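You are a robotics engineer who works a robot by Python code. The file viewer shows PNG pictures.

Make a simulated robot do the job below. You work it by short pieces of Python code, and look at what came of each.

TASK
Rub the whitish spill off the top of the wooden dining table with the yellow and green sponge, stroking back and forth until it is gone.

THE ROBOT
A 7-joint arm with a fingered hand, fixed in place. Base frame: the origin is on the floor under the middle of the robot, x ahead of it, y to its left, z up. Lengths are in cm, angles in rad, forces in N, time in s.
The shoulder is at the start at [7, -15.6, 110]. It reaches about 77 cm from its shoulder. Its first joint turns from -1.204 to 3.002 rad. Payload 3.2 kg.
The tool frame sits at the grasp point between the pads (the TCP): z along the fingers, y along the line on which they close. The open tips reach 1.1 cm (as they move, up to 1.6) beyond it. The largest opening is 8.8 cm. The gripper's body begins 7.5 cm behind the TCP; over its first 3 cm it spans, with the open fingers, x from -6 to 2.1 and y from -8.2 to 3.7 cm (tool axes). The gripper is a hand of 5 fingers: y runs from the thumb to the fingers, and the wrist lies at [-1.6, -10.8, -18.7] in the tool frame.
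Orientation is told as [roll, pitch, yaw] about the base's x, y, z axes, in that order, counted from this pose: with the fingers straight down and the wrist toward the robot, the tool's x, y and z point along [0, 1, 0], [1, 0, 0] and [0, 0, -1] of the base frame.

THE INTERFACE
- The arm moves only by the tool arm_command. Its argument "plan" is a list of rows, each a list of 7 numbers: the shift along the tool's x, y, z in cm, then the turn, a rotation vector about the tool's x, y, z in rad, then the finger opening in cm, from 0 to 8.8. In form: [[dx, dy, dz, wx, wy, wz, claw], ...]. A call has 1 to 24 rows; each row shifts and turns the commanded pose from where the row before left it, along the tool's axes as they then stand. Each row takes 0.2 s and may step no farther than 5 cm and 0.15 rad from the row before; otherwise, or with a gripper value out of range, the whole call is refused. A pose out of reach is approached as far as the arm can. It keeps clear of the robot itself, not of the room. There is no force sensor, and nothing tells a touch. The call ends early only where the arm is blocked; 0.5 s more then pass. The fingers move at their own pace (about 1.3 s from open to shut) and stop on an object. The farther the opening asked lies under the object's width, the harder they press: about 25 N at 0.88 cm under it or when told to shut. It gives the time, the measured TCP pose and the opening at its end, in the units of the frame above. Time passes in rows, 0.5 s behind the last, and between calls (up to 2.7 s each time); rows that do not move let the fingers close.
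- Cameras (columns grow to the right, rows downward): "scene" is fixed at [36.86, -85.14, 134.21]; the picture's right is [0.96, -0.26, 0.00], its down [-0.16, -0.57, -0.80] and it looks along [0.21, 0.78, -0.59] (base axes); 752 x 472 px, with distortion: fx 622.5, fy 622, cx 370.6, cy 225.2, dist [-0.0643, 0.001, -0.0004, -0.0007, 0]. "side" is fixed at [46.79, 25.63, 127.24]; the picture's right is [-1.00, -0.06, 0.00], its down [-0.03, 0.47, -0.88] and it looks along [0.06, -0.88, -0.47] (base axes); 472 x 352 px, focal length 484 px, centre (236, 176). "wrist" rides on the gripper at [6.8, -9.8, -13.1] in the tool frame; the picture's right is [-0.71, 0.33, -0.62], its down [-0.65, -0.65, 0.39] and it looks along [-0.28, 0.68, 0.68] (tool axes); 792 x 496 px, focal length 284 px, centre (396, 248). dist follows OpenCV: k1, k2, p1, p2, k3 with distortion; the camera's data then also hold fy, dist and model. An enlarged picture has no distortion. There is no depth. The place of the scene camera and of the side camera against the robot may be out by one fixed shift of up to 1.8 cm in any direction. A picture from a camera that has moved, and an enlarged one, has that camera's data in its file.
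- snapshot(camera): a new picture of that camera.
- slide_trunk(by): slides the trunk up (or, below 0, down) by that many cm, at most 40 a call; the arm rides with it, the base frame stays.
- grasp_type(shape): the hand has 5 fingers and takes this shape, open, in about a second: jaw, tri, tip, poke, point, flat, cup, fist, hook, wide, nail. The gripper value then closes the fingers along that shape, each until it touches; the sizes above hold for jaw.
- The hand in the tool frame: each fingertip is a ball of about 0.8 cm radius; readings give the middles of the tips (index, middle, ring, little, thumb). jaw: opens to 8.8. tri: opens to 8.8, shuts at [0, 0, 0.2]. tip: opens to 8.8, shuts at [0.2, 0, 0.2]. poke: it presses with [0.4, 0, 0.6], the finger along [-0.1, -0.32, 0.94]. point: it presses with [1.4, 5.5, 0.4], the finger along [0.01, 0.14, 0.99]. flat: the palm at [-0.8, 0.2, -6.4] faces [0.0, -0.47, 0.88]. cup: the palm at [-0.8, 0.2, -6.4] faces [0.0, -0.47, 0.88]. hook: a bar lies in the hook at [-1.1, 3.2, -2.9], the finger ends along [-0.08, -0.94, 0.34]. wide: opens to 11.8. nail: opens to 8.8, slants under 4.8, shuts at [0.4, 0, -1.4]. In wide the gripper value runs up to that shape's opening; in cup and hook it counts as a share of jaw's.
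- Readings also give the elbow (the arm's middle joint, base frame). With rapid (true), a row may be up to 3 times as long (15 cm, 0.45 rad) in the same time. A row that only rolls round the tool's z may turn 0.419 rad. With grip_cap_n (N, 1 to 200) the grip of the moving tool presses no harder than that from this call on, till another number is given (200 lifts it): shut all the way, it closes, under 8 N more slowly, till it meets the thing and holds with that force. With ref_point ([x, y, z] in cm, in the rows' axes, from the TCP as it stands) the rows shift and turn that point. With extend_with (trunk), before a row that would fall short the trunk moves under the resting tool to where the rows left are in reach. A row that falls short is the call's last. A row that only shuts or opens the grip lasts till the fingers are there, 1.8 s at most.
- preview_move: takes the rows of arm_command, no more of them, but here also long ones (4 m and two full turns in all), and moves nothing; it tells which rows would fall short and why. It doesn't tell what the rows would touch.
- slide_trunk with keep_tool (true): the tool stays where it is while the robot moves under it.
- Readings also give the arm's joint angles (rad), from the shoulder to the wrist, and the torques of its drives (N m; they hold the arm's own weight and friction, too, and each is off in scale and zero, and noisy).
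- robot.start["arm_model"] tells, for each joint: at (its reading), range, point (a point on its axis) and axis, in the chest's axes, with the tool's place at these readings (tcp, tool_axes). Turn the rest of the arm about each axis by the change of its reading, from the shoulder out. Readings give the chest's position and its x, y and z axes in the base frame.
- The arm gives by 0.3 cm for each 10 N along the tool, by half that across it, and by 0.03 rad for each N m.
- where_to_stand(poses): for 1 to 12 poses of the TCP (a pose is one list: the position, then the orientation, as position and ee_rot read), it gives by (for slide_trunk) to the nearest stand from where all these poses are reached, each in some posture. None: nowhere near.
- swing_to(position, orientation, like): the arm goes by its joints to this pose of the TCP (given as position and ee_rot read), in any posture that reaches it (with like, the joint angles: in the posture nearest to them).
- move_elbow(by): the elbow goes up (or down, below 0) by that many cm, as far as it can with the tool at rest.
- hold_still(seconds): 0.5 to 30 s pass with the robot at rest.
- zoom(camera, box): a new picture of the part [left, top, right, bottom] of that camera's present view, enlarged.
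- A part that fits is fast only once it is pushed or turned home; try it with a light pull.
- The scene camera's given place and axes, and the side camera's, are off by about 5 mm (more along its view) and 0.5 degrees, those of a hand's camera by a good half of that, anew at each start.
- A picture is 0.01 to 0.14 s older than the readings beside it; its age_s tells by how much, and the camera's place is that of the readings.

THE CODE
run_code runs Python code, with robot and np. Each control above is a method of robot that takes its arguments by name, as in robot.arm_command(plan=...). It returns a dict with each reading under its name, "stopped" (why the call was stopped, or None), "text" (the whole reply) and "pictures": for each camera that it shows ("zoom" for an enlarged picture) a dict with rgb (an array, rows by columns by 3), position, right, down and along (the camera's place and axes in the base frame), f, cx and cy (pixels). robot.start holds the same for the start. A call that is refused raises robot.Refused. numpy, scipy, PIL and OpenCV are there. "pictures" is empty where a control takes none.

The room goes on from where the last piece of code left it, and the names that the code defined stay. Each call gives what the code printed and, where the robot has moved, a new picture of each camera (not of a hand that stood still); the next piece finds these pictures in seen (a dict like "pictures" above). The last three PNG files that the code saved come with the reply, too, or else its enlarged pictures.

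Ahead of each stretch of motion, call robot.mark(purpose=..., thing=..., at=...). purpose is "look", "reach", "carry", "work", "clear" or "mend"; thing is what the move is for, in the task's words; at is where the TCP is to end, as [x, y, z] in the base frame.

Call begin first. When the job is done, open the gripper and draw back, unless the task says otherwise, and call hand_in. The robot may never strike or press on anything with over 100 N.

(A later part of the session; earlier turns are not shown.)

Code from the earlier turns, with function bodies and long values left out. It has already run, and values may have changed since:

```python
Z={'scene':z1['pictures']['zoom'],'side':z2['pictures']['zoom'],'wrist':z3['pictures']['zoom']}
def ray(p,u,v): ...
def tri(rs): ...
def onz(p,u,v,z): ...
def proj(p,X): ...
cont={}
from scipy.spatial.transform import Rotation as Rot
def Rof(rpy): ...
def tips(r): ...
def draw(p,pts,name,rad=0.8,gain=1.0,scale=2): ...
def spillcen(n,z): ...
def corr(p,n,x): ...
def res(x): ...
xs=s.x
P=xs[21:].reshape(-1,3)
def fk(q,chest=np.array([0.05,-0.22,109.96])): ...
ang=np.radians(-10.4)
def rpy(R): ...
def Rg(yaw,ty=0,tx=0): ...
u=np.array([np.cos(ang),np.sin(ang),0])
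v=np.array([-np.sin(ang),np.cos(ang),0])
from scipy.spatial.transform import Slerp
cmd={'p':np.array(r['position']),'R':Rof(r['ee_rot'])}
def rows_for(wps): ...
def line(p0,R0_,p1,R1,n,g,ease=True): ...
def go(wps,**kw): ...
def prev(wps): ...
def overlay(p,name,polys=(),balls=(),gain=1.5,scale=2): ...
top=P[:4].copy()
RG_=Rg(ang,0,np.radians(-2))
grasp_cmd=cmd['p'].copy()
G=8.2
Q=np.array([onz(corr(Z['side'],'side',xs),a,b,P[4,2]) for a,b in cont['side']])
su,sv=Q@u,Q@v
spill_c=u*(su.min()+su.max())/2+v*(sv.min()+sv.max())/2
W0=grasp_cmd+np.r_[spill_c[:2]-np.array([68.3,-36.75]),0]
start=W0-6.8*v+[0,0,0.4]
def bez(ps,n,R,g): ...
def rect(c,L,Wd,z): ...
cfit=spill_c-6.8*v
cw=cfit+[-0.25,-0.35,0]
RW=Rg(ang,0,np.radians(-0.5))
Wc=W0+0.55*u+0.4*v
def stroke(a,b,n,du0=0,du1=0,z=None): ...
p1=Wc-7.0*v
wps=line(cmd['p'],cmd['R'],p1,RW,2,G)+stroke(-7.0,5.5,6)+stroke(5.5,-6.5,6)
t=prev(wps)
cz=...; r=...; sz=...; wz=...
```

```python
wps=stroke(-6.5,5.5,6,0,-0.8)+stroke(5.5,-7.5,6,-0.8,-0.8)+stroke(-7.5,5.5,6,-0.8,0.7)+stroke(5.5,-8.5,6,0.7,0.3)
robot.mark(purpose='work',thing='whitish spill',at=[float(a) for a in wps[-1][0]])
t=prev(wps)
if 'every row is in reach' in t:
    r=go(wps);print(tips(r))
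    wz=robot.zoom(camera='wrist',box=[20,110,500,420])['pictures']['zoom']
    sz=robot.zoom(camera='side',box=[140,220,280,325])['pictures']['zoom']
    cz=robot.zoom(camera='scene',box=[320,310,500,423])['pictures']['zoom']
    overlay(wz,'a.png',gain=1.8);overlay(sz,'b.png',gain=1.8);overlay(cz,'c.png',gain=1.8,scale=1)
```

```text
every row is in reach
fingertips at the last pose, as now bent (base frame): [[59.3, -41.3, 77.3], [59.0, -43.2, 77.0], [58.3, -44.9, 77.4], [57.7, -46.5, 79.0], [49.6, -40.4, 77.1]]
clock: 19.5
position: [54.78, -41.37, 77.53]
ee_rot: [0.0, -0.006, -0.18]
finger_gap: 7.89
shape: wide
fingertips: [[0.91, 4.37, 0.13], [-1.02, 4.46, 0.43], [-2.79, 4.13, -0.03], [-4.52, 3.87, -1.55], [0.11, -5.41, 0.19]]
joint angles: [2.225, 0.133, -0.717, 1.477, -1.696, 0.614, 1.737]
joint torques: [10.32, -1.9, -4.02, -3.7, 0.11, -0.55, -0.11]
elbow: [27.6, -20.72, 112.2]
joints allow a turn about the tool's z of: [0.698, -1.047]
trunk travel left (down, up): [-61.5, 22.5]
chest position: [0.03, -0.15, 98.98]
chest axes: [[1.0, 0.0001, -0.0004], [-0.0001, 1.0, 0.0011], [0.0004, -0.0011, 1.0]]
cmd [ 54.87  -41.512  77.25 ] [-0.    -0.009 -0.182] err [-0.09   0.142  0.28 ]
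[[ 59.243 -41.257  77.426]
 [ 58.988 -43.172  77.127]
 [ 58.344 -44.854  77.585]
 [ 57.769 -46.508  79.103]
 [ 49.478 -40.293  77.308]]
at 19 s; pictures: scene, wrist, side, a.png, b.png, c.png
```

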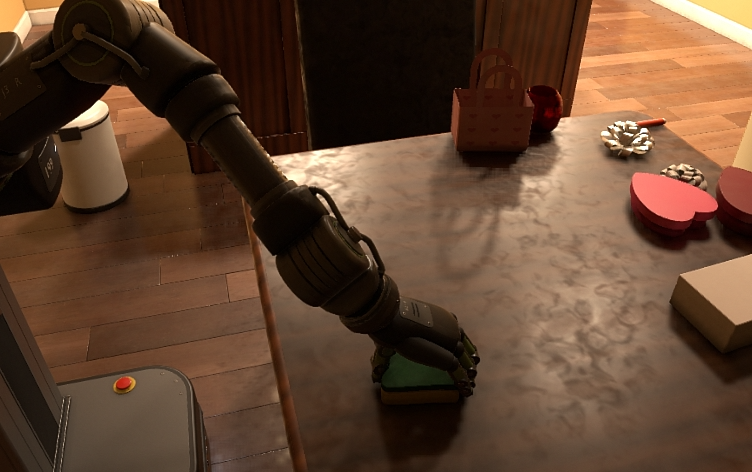

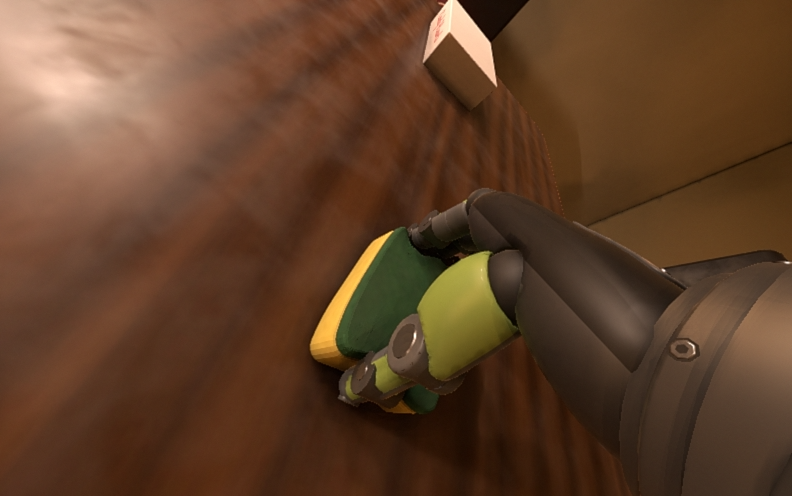

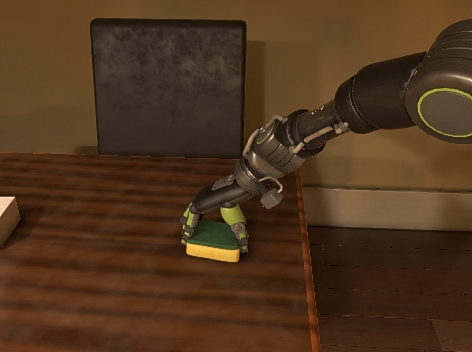

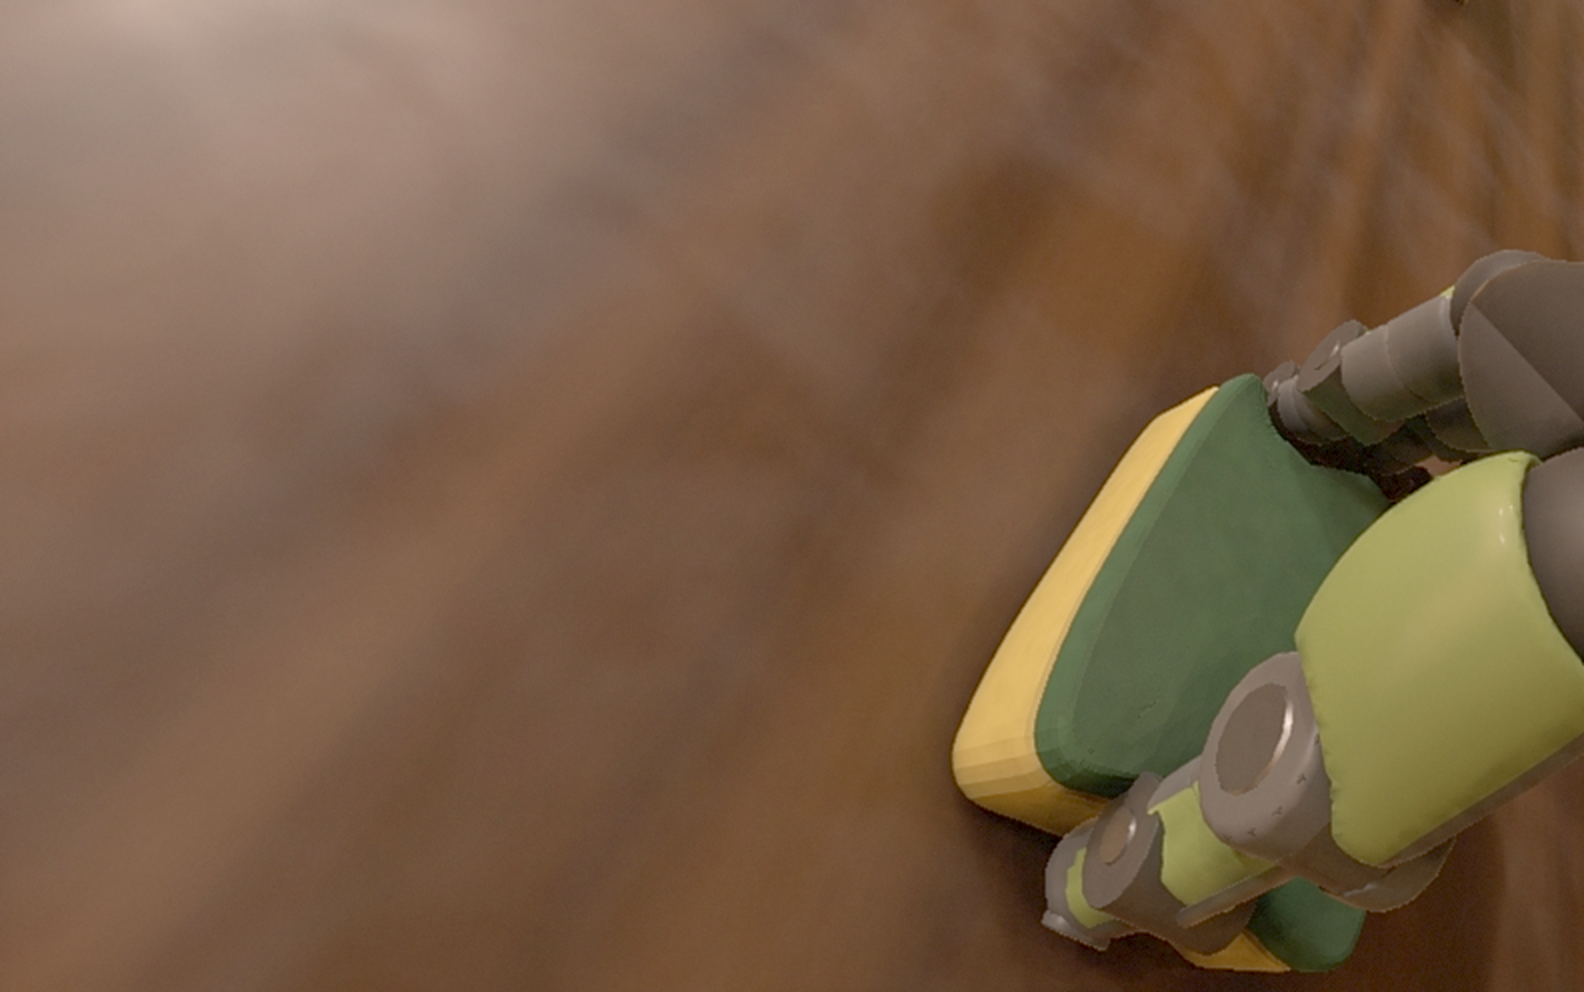

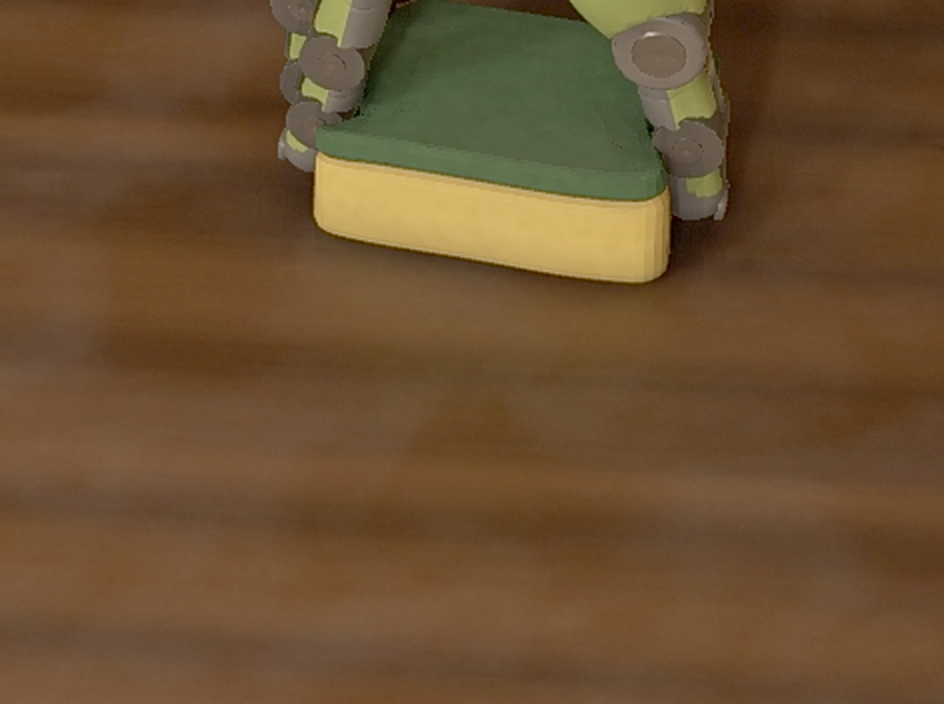

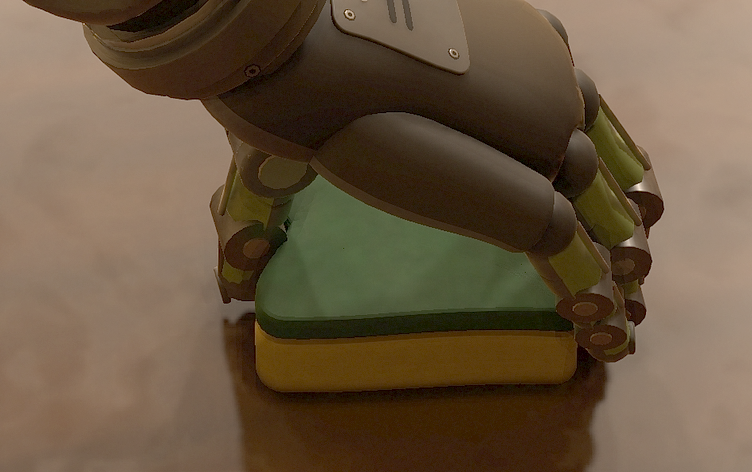

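```python
end=grasp_cmd.copy();end[2]=77.75
ps=bez([cmd['p'],cmd['p']+[0,0,4.0],end+[0,0,3.4],end],9,RG_,G)
sl=Slerp([0,1],Rot.from_matrix([cmd['R'],RG_]))
wps=[(p,sl((i+1)/len(ps)).as_matrix(),g) for i,(p,_,g) in enumerate(ps)]
robot.mark(purpose='carry',thing='yellow and green sponge',at=[float(a) for a in end])
t=prev(wps)
if 'every row is in reach' in t:
    r=go(wps);print(tips(r))
    sz=robot.zoom(camera='side',box=[120,205,300,340])['pictures']['zoom']
    cz=robot.zoom(camera='scene',box=[300,280,560,443])['pictures']['zoom']
    overlay(sz,'b.png',gain=1.8);overlay(cz,'c.png',gain=1.3,scale=2)
```

```text
every row is in reach
fingertips at the last pose, as now bent (base frame): [[72.9, -36.2, 77.9], [72.6, -38.1, 77.6], [72.0, -39.8, 77.9], [71.3, -41.4, 79.5], [63.3, -35.2, 77.4]]
clock: 21.6
position: [68.57, -36.28, 77.96]
ee_rot: [-0.003, -0.032, -0.181]
finger_gap: 7.89
shape: wide
fingertips: [[0.91, 4.35, 0.1], [-1.02, 4.46, 0.43], [-2.79, 4.13, -0.03], [-4.52, 3.87, -1.55], [-0.01, -5.28, 0.14]]
joint angles: [1.777, 0.105, -0.864, 0.679, -1.885, 0.724, 2.487]
joint torques: [14.89, -1.48, -2.46, -3.91, 0.47, -0.56, 0.0]
elbow: [31.29, -20.23, 102.21]
joints allow a turn about the tool's z of: [0.349, -0.175]
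trunk travel left (down, up): [-61.5, 22.5]
chest position: [-0.0, -0.17, 98.87]
chest axes: [[1.0, -0.0001, -0.0008], [0.0001, 1.0, 0.0014], [0.0008, -0.0014, 1.0]]
cmd [ 68.507 -36.38   77.75 ] [ 0.    -0.035 -0.182] err [0.063 0.1   0.21 ]
[[ 73.014 -36.168  77.996]
 [ 72.784 -38.09   77.676]
 [ 72.127 -39.767  78.13 ]
 [ 71.513 -41.409  79.647]
 [ 63.381 -35.341  77.651]]
at 22 s; pictures: scene, wrist, side, b.png, c.png
```

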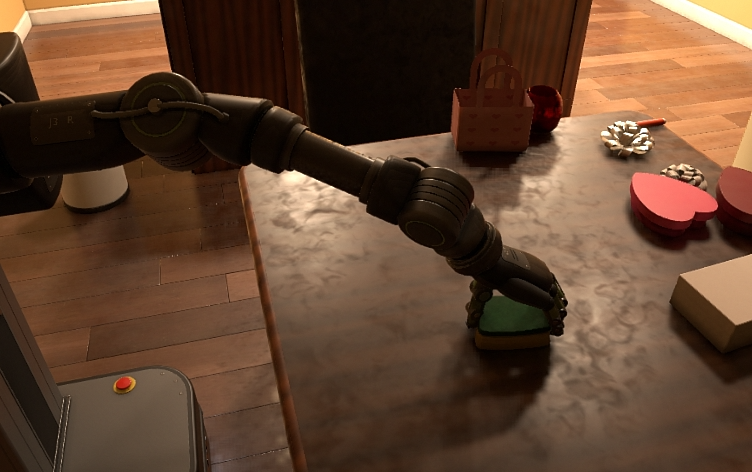

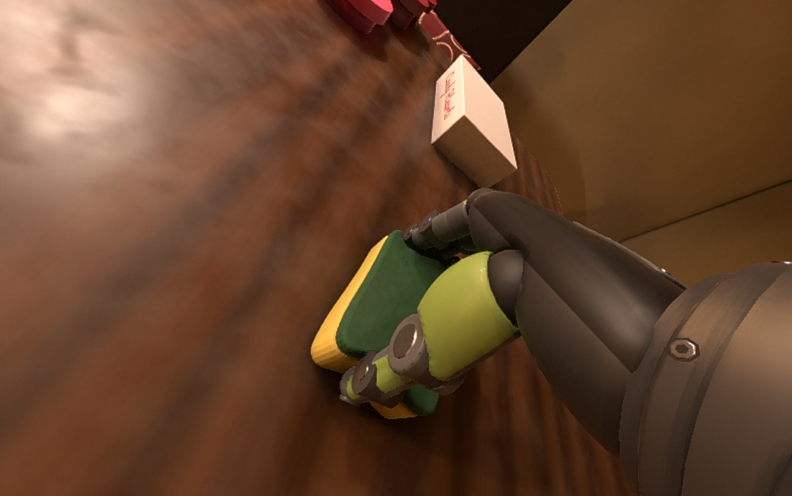

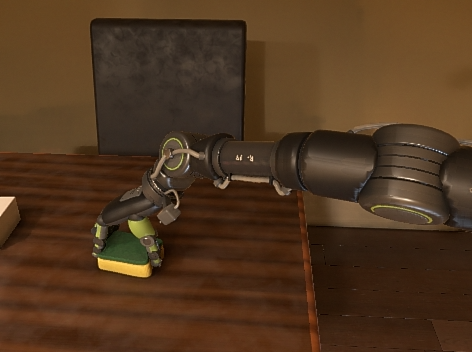

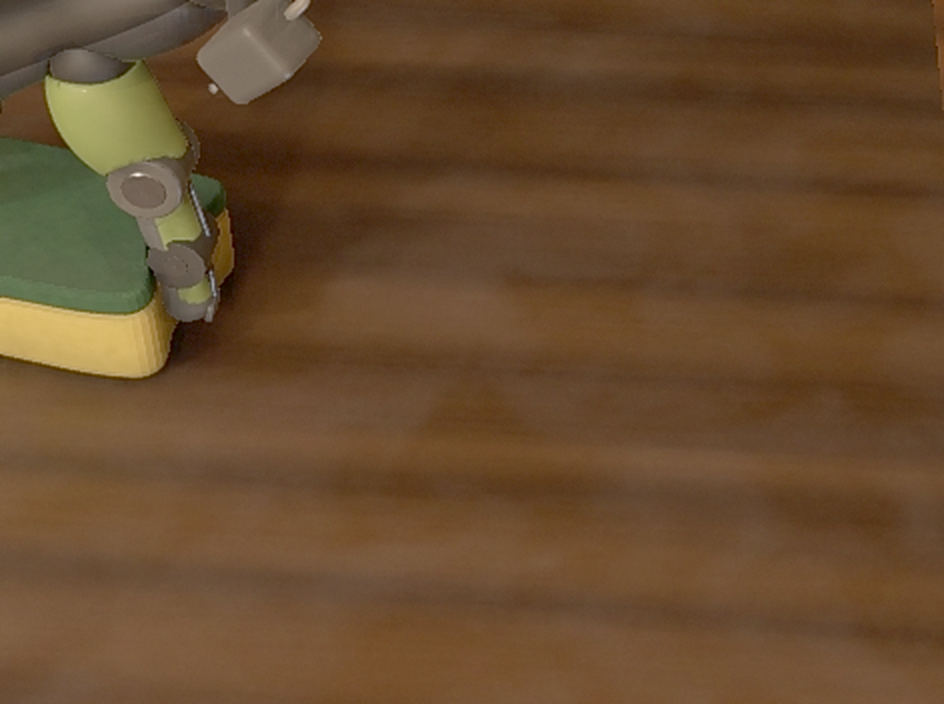

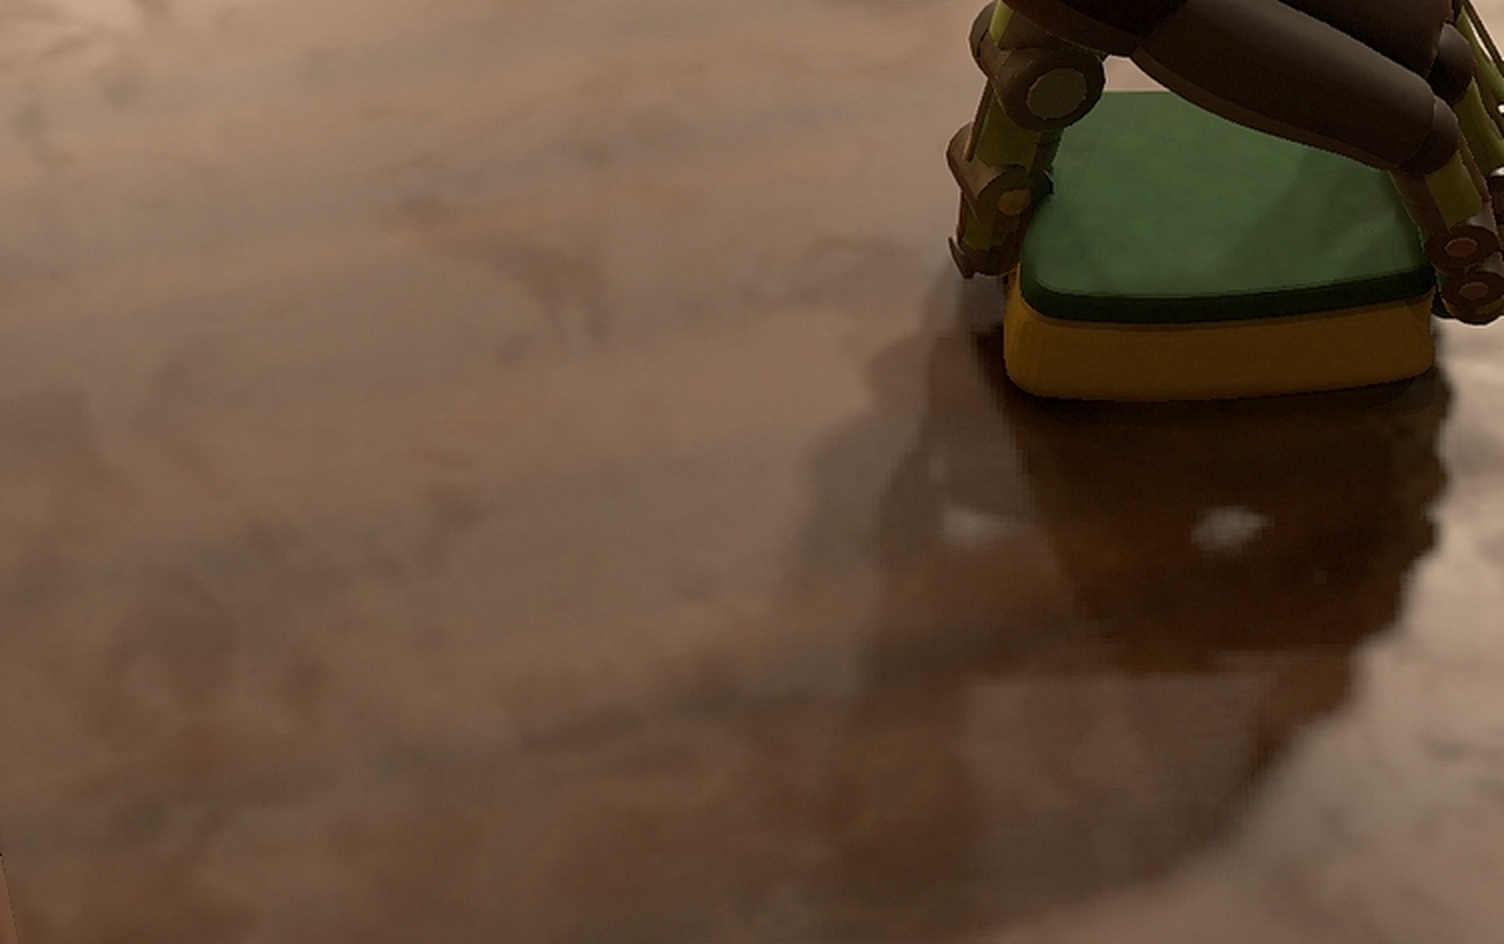

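```python
p0=cmd['p'].copy();away=p0-14*u+[0,0,15]
wps=[(p0,RG_,11.8)]+bez([p0,p0+[0,0,7],p0-1*u+[0,0,11],away],9,RG_,11.8)
robot.mark(purpose='clear',thing='yellow and green sponge',at=[float(a) for a in away])
t=prev(wps)
if 'every row is in reach' in t:
    r=go(wps)
    sz=robot.zoom(camera='side',box=[80,190,290,347])['pictures']['zoom']
    cz=robot.zoom(camera='scene',box=[320,270,590,440])['pictures']['zoom']
    wz=robot.zoom(camera='wrist',box=[100,170,500,420])['pictures']['zoom']
    overlay(corr(sz,'side',xs),'b.png',[top],gain=1.6);overlay(cz,'c.png',gain=1.2,scale=2);overlay(wz,'a.png',gain=1.6,scale=1)
```

```text
every row is in reach
fingertips at the last pose, as now bent (base frame): [[59.1, -33.6, 92.9], [58.9, -35.5, 92.6], [58.2, -37.2, 93.0], [57.6, -38.8, 94.5], [49.5, -32.8, 92.4]]
clock: 25.5
position: [54.83, -33.78, 92.67]
ee_rot: [-0.003, -0.032, -0.18]
finger_gap: 11.76
shape: wide
fingertips: [[0.85, 6.53, -1.07], [-0.98, 6.63, -0.59], [-2.81, 6.63, -1.03], [-4.82, 5.89, -2.99], [-0.03, -6.87, -0.41]]
joint angles: [2.498, -0.26, -0.859, 1.627, -1.897, 0.827, 2.131]
joint torques: [11.54, -2.28, -4.47, -4.95, 0.52, -0.4, 0.05]
elbow: [23.18, -11.25, 117.59]
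joints allow a turn about the tool's z of: [0.0, -1.396]
trunk travel left (down, up): [-61.5, 22.5]
chest position: [-0.0, -0.14, 98.89]
chest axes: [[1.0, 0.0, -0.0008], [0.0, 1.0, 0.0011], [0.0008, -0.0011, 1.0]]
cmd [ 54.737 -33.852  92.75 ] [ 0.    -0.035 -0.182] err [ 0.093  0.072 -0.08 ]
at 26 s; pictures: scene, wrist, side, b.png, c.png, a.png
```

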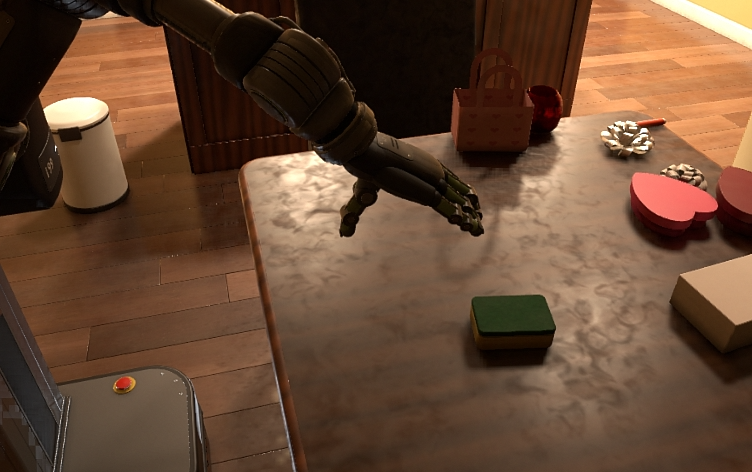

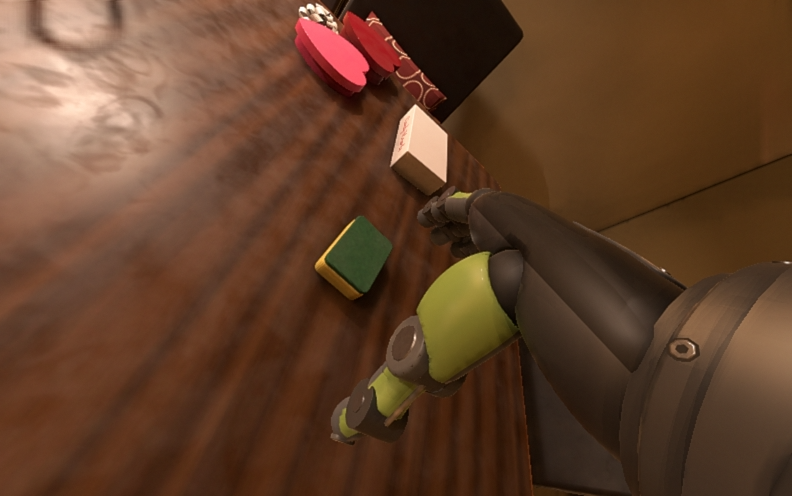

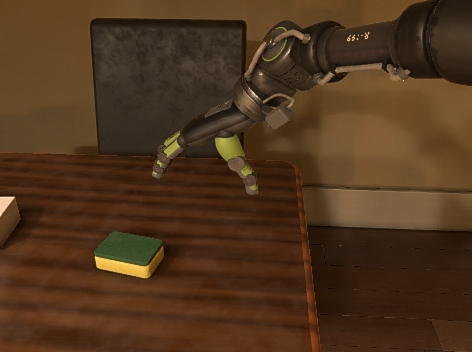

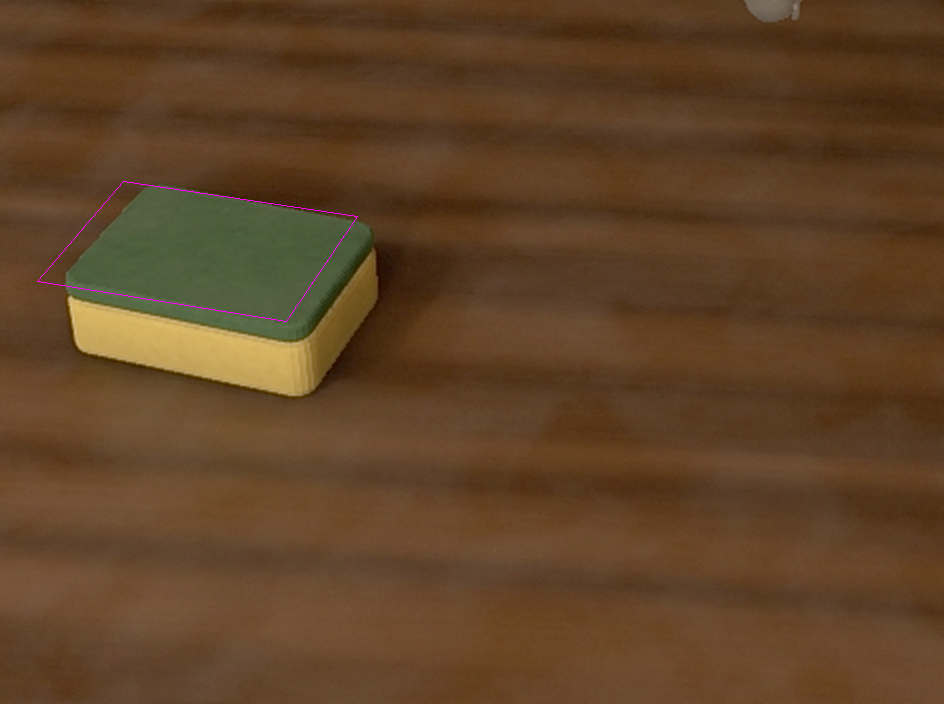

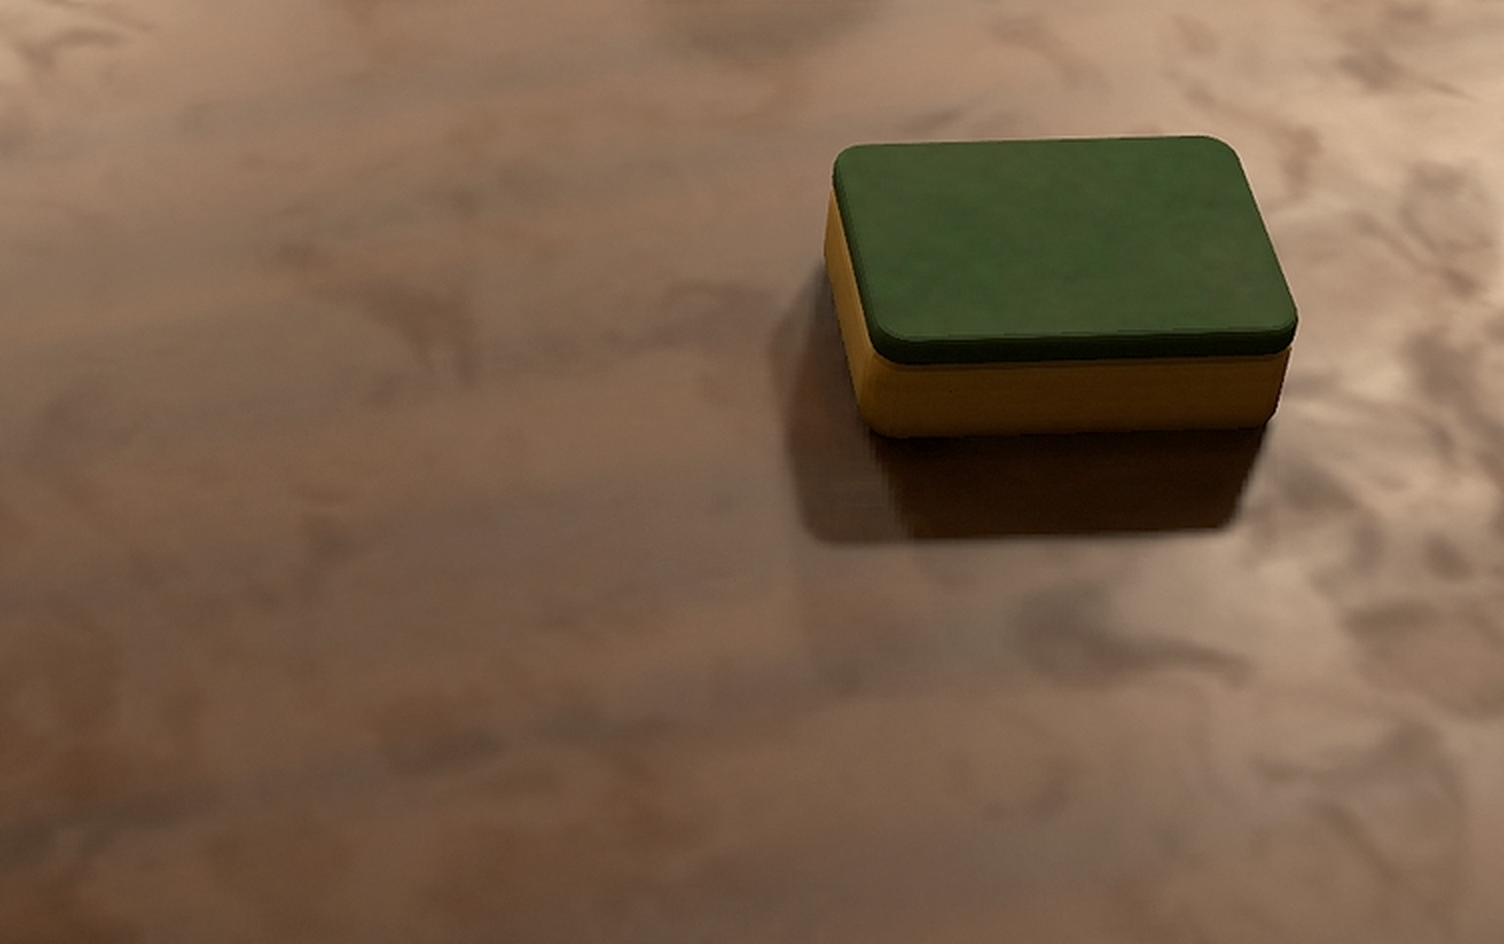

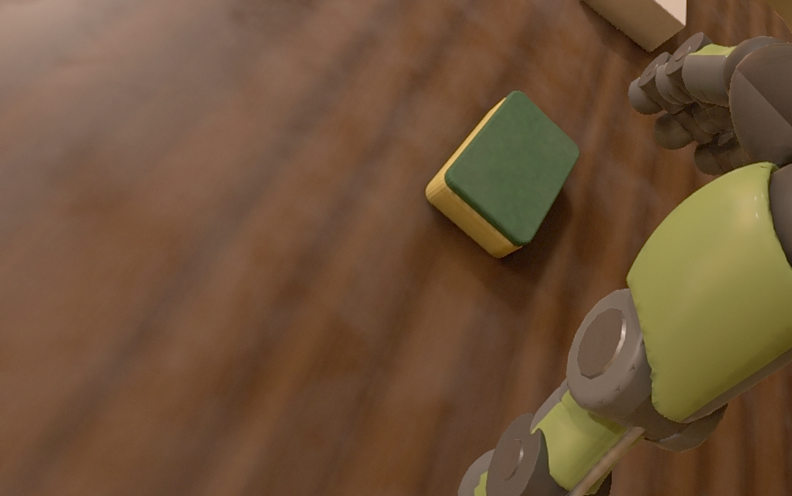

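Request:
hand_in()

```text
Handed in.
```

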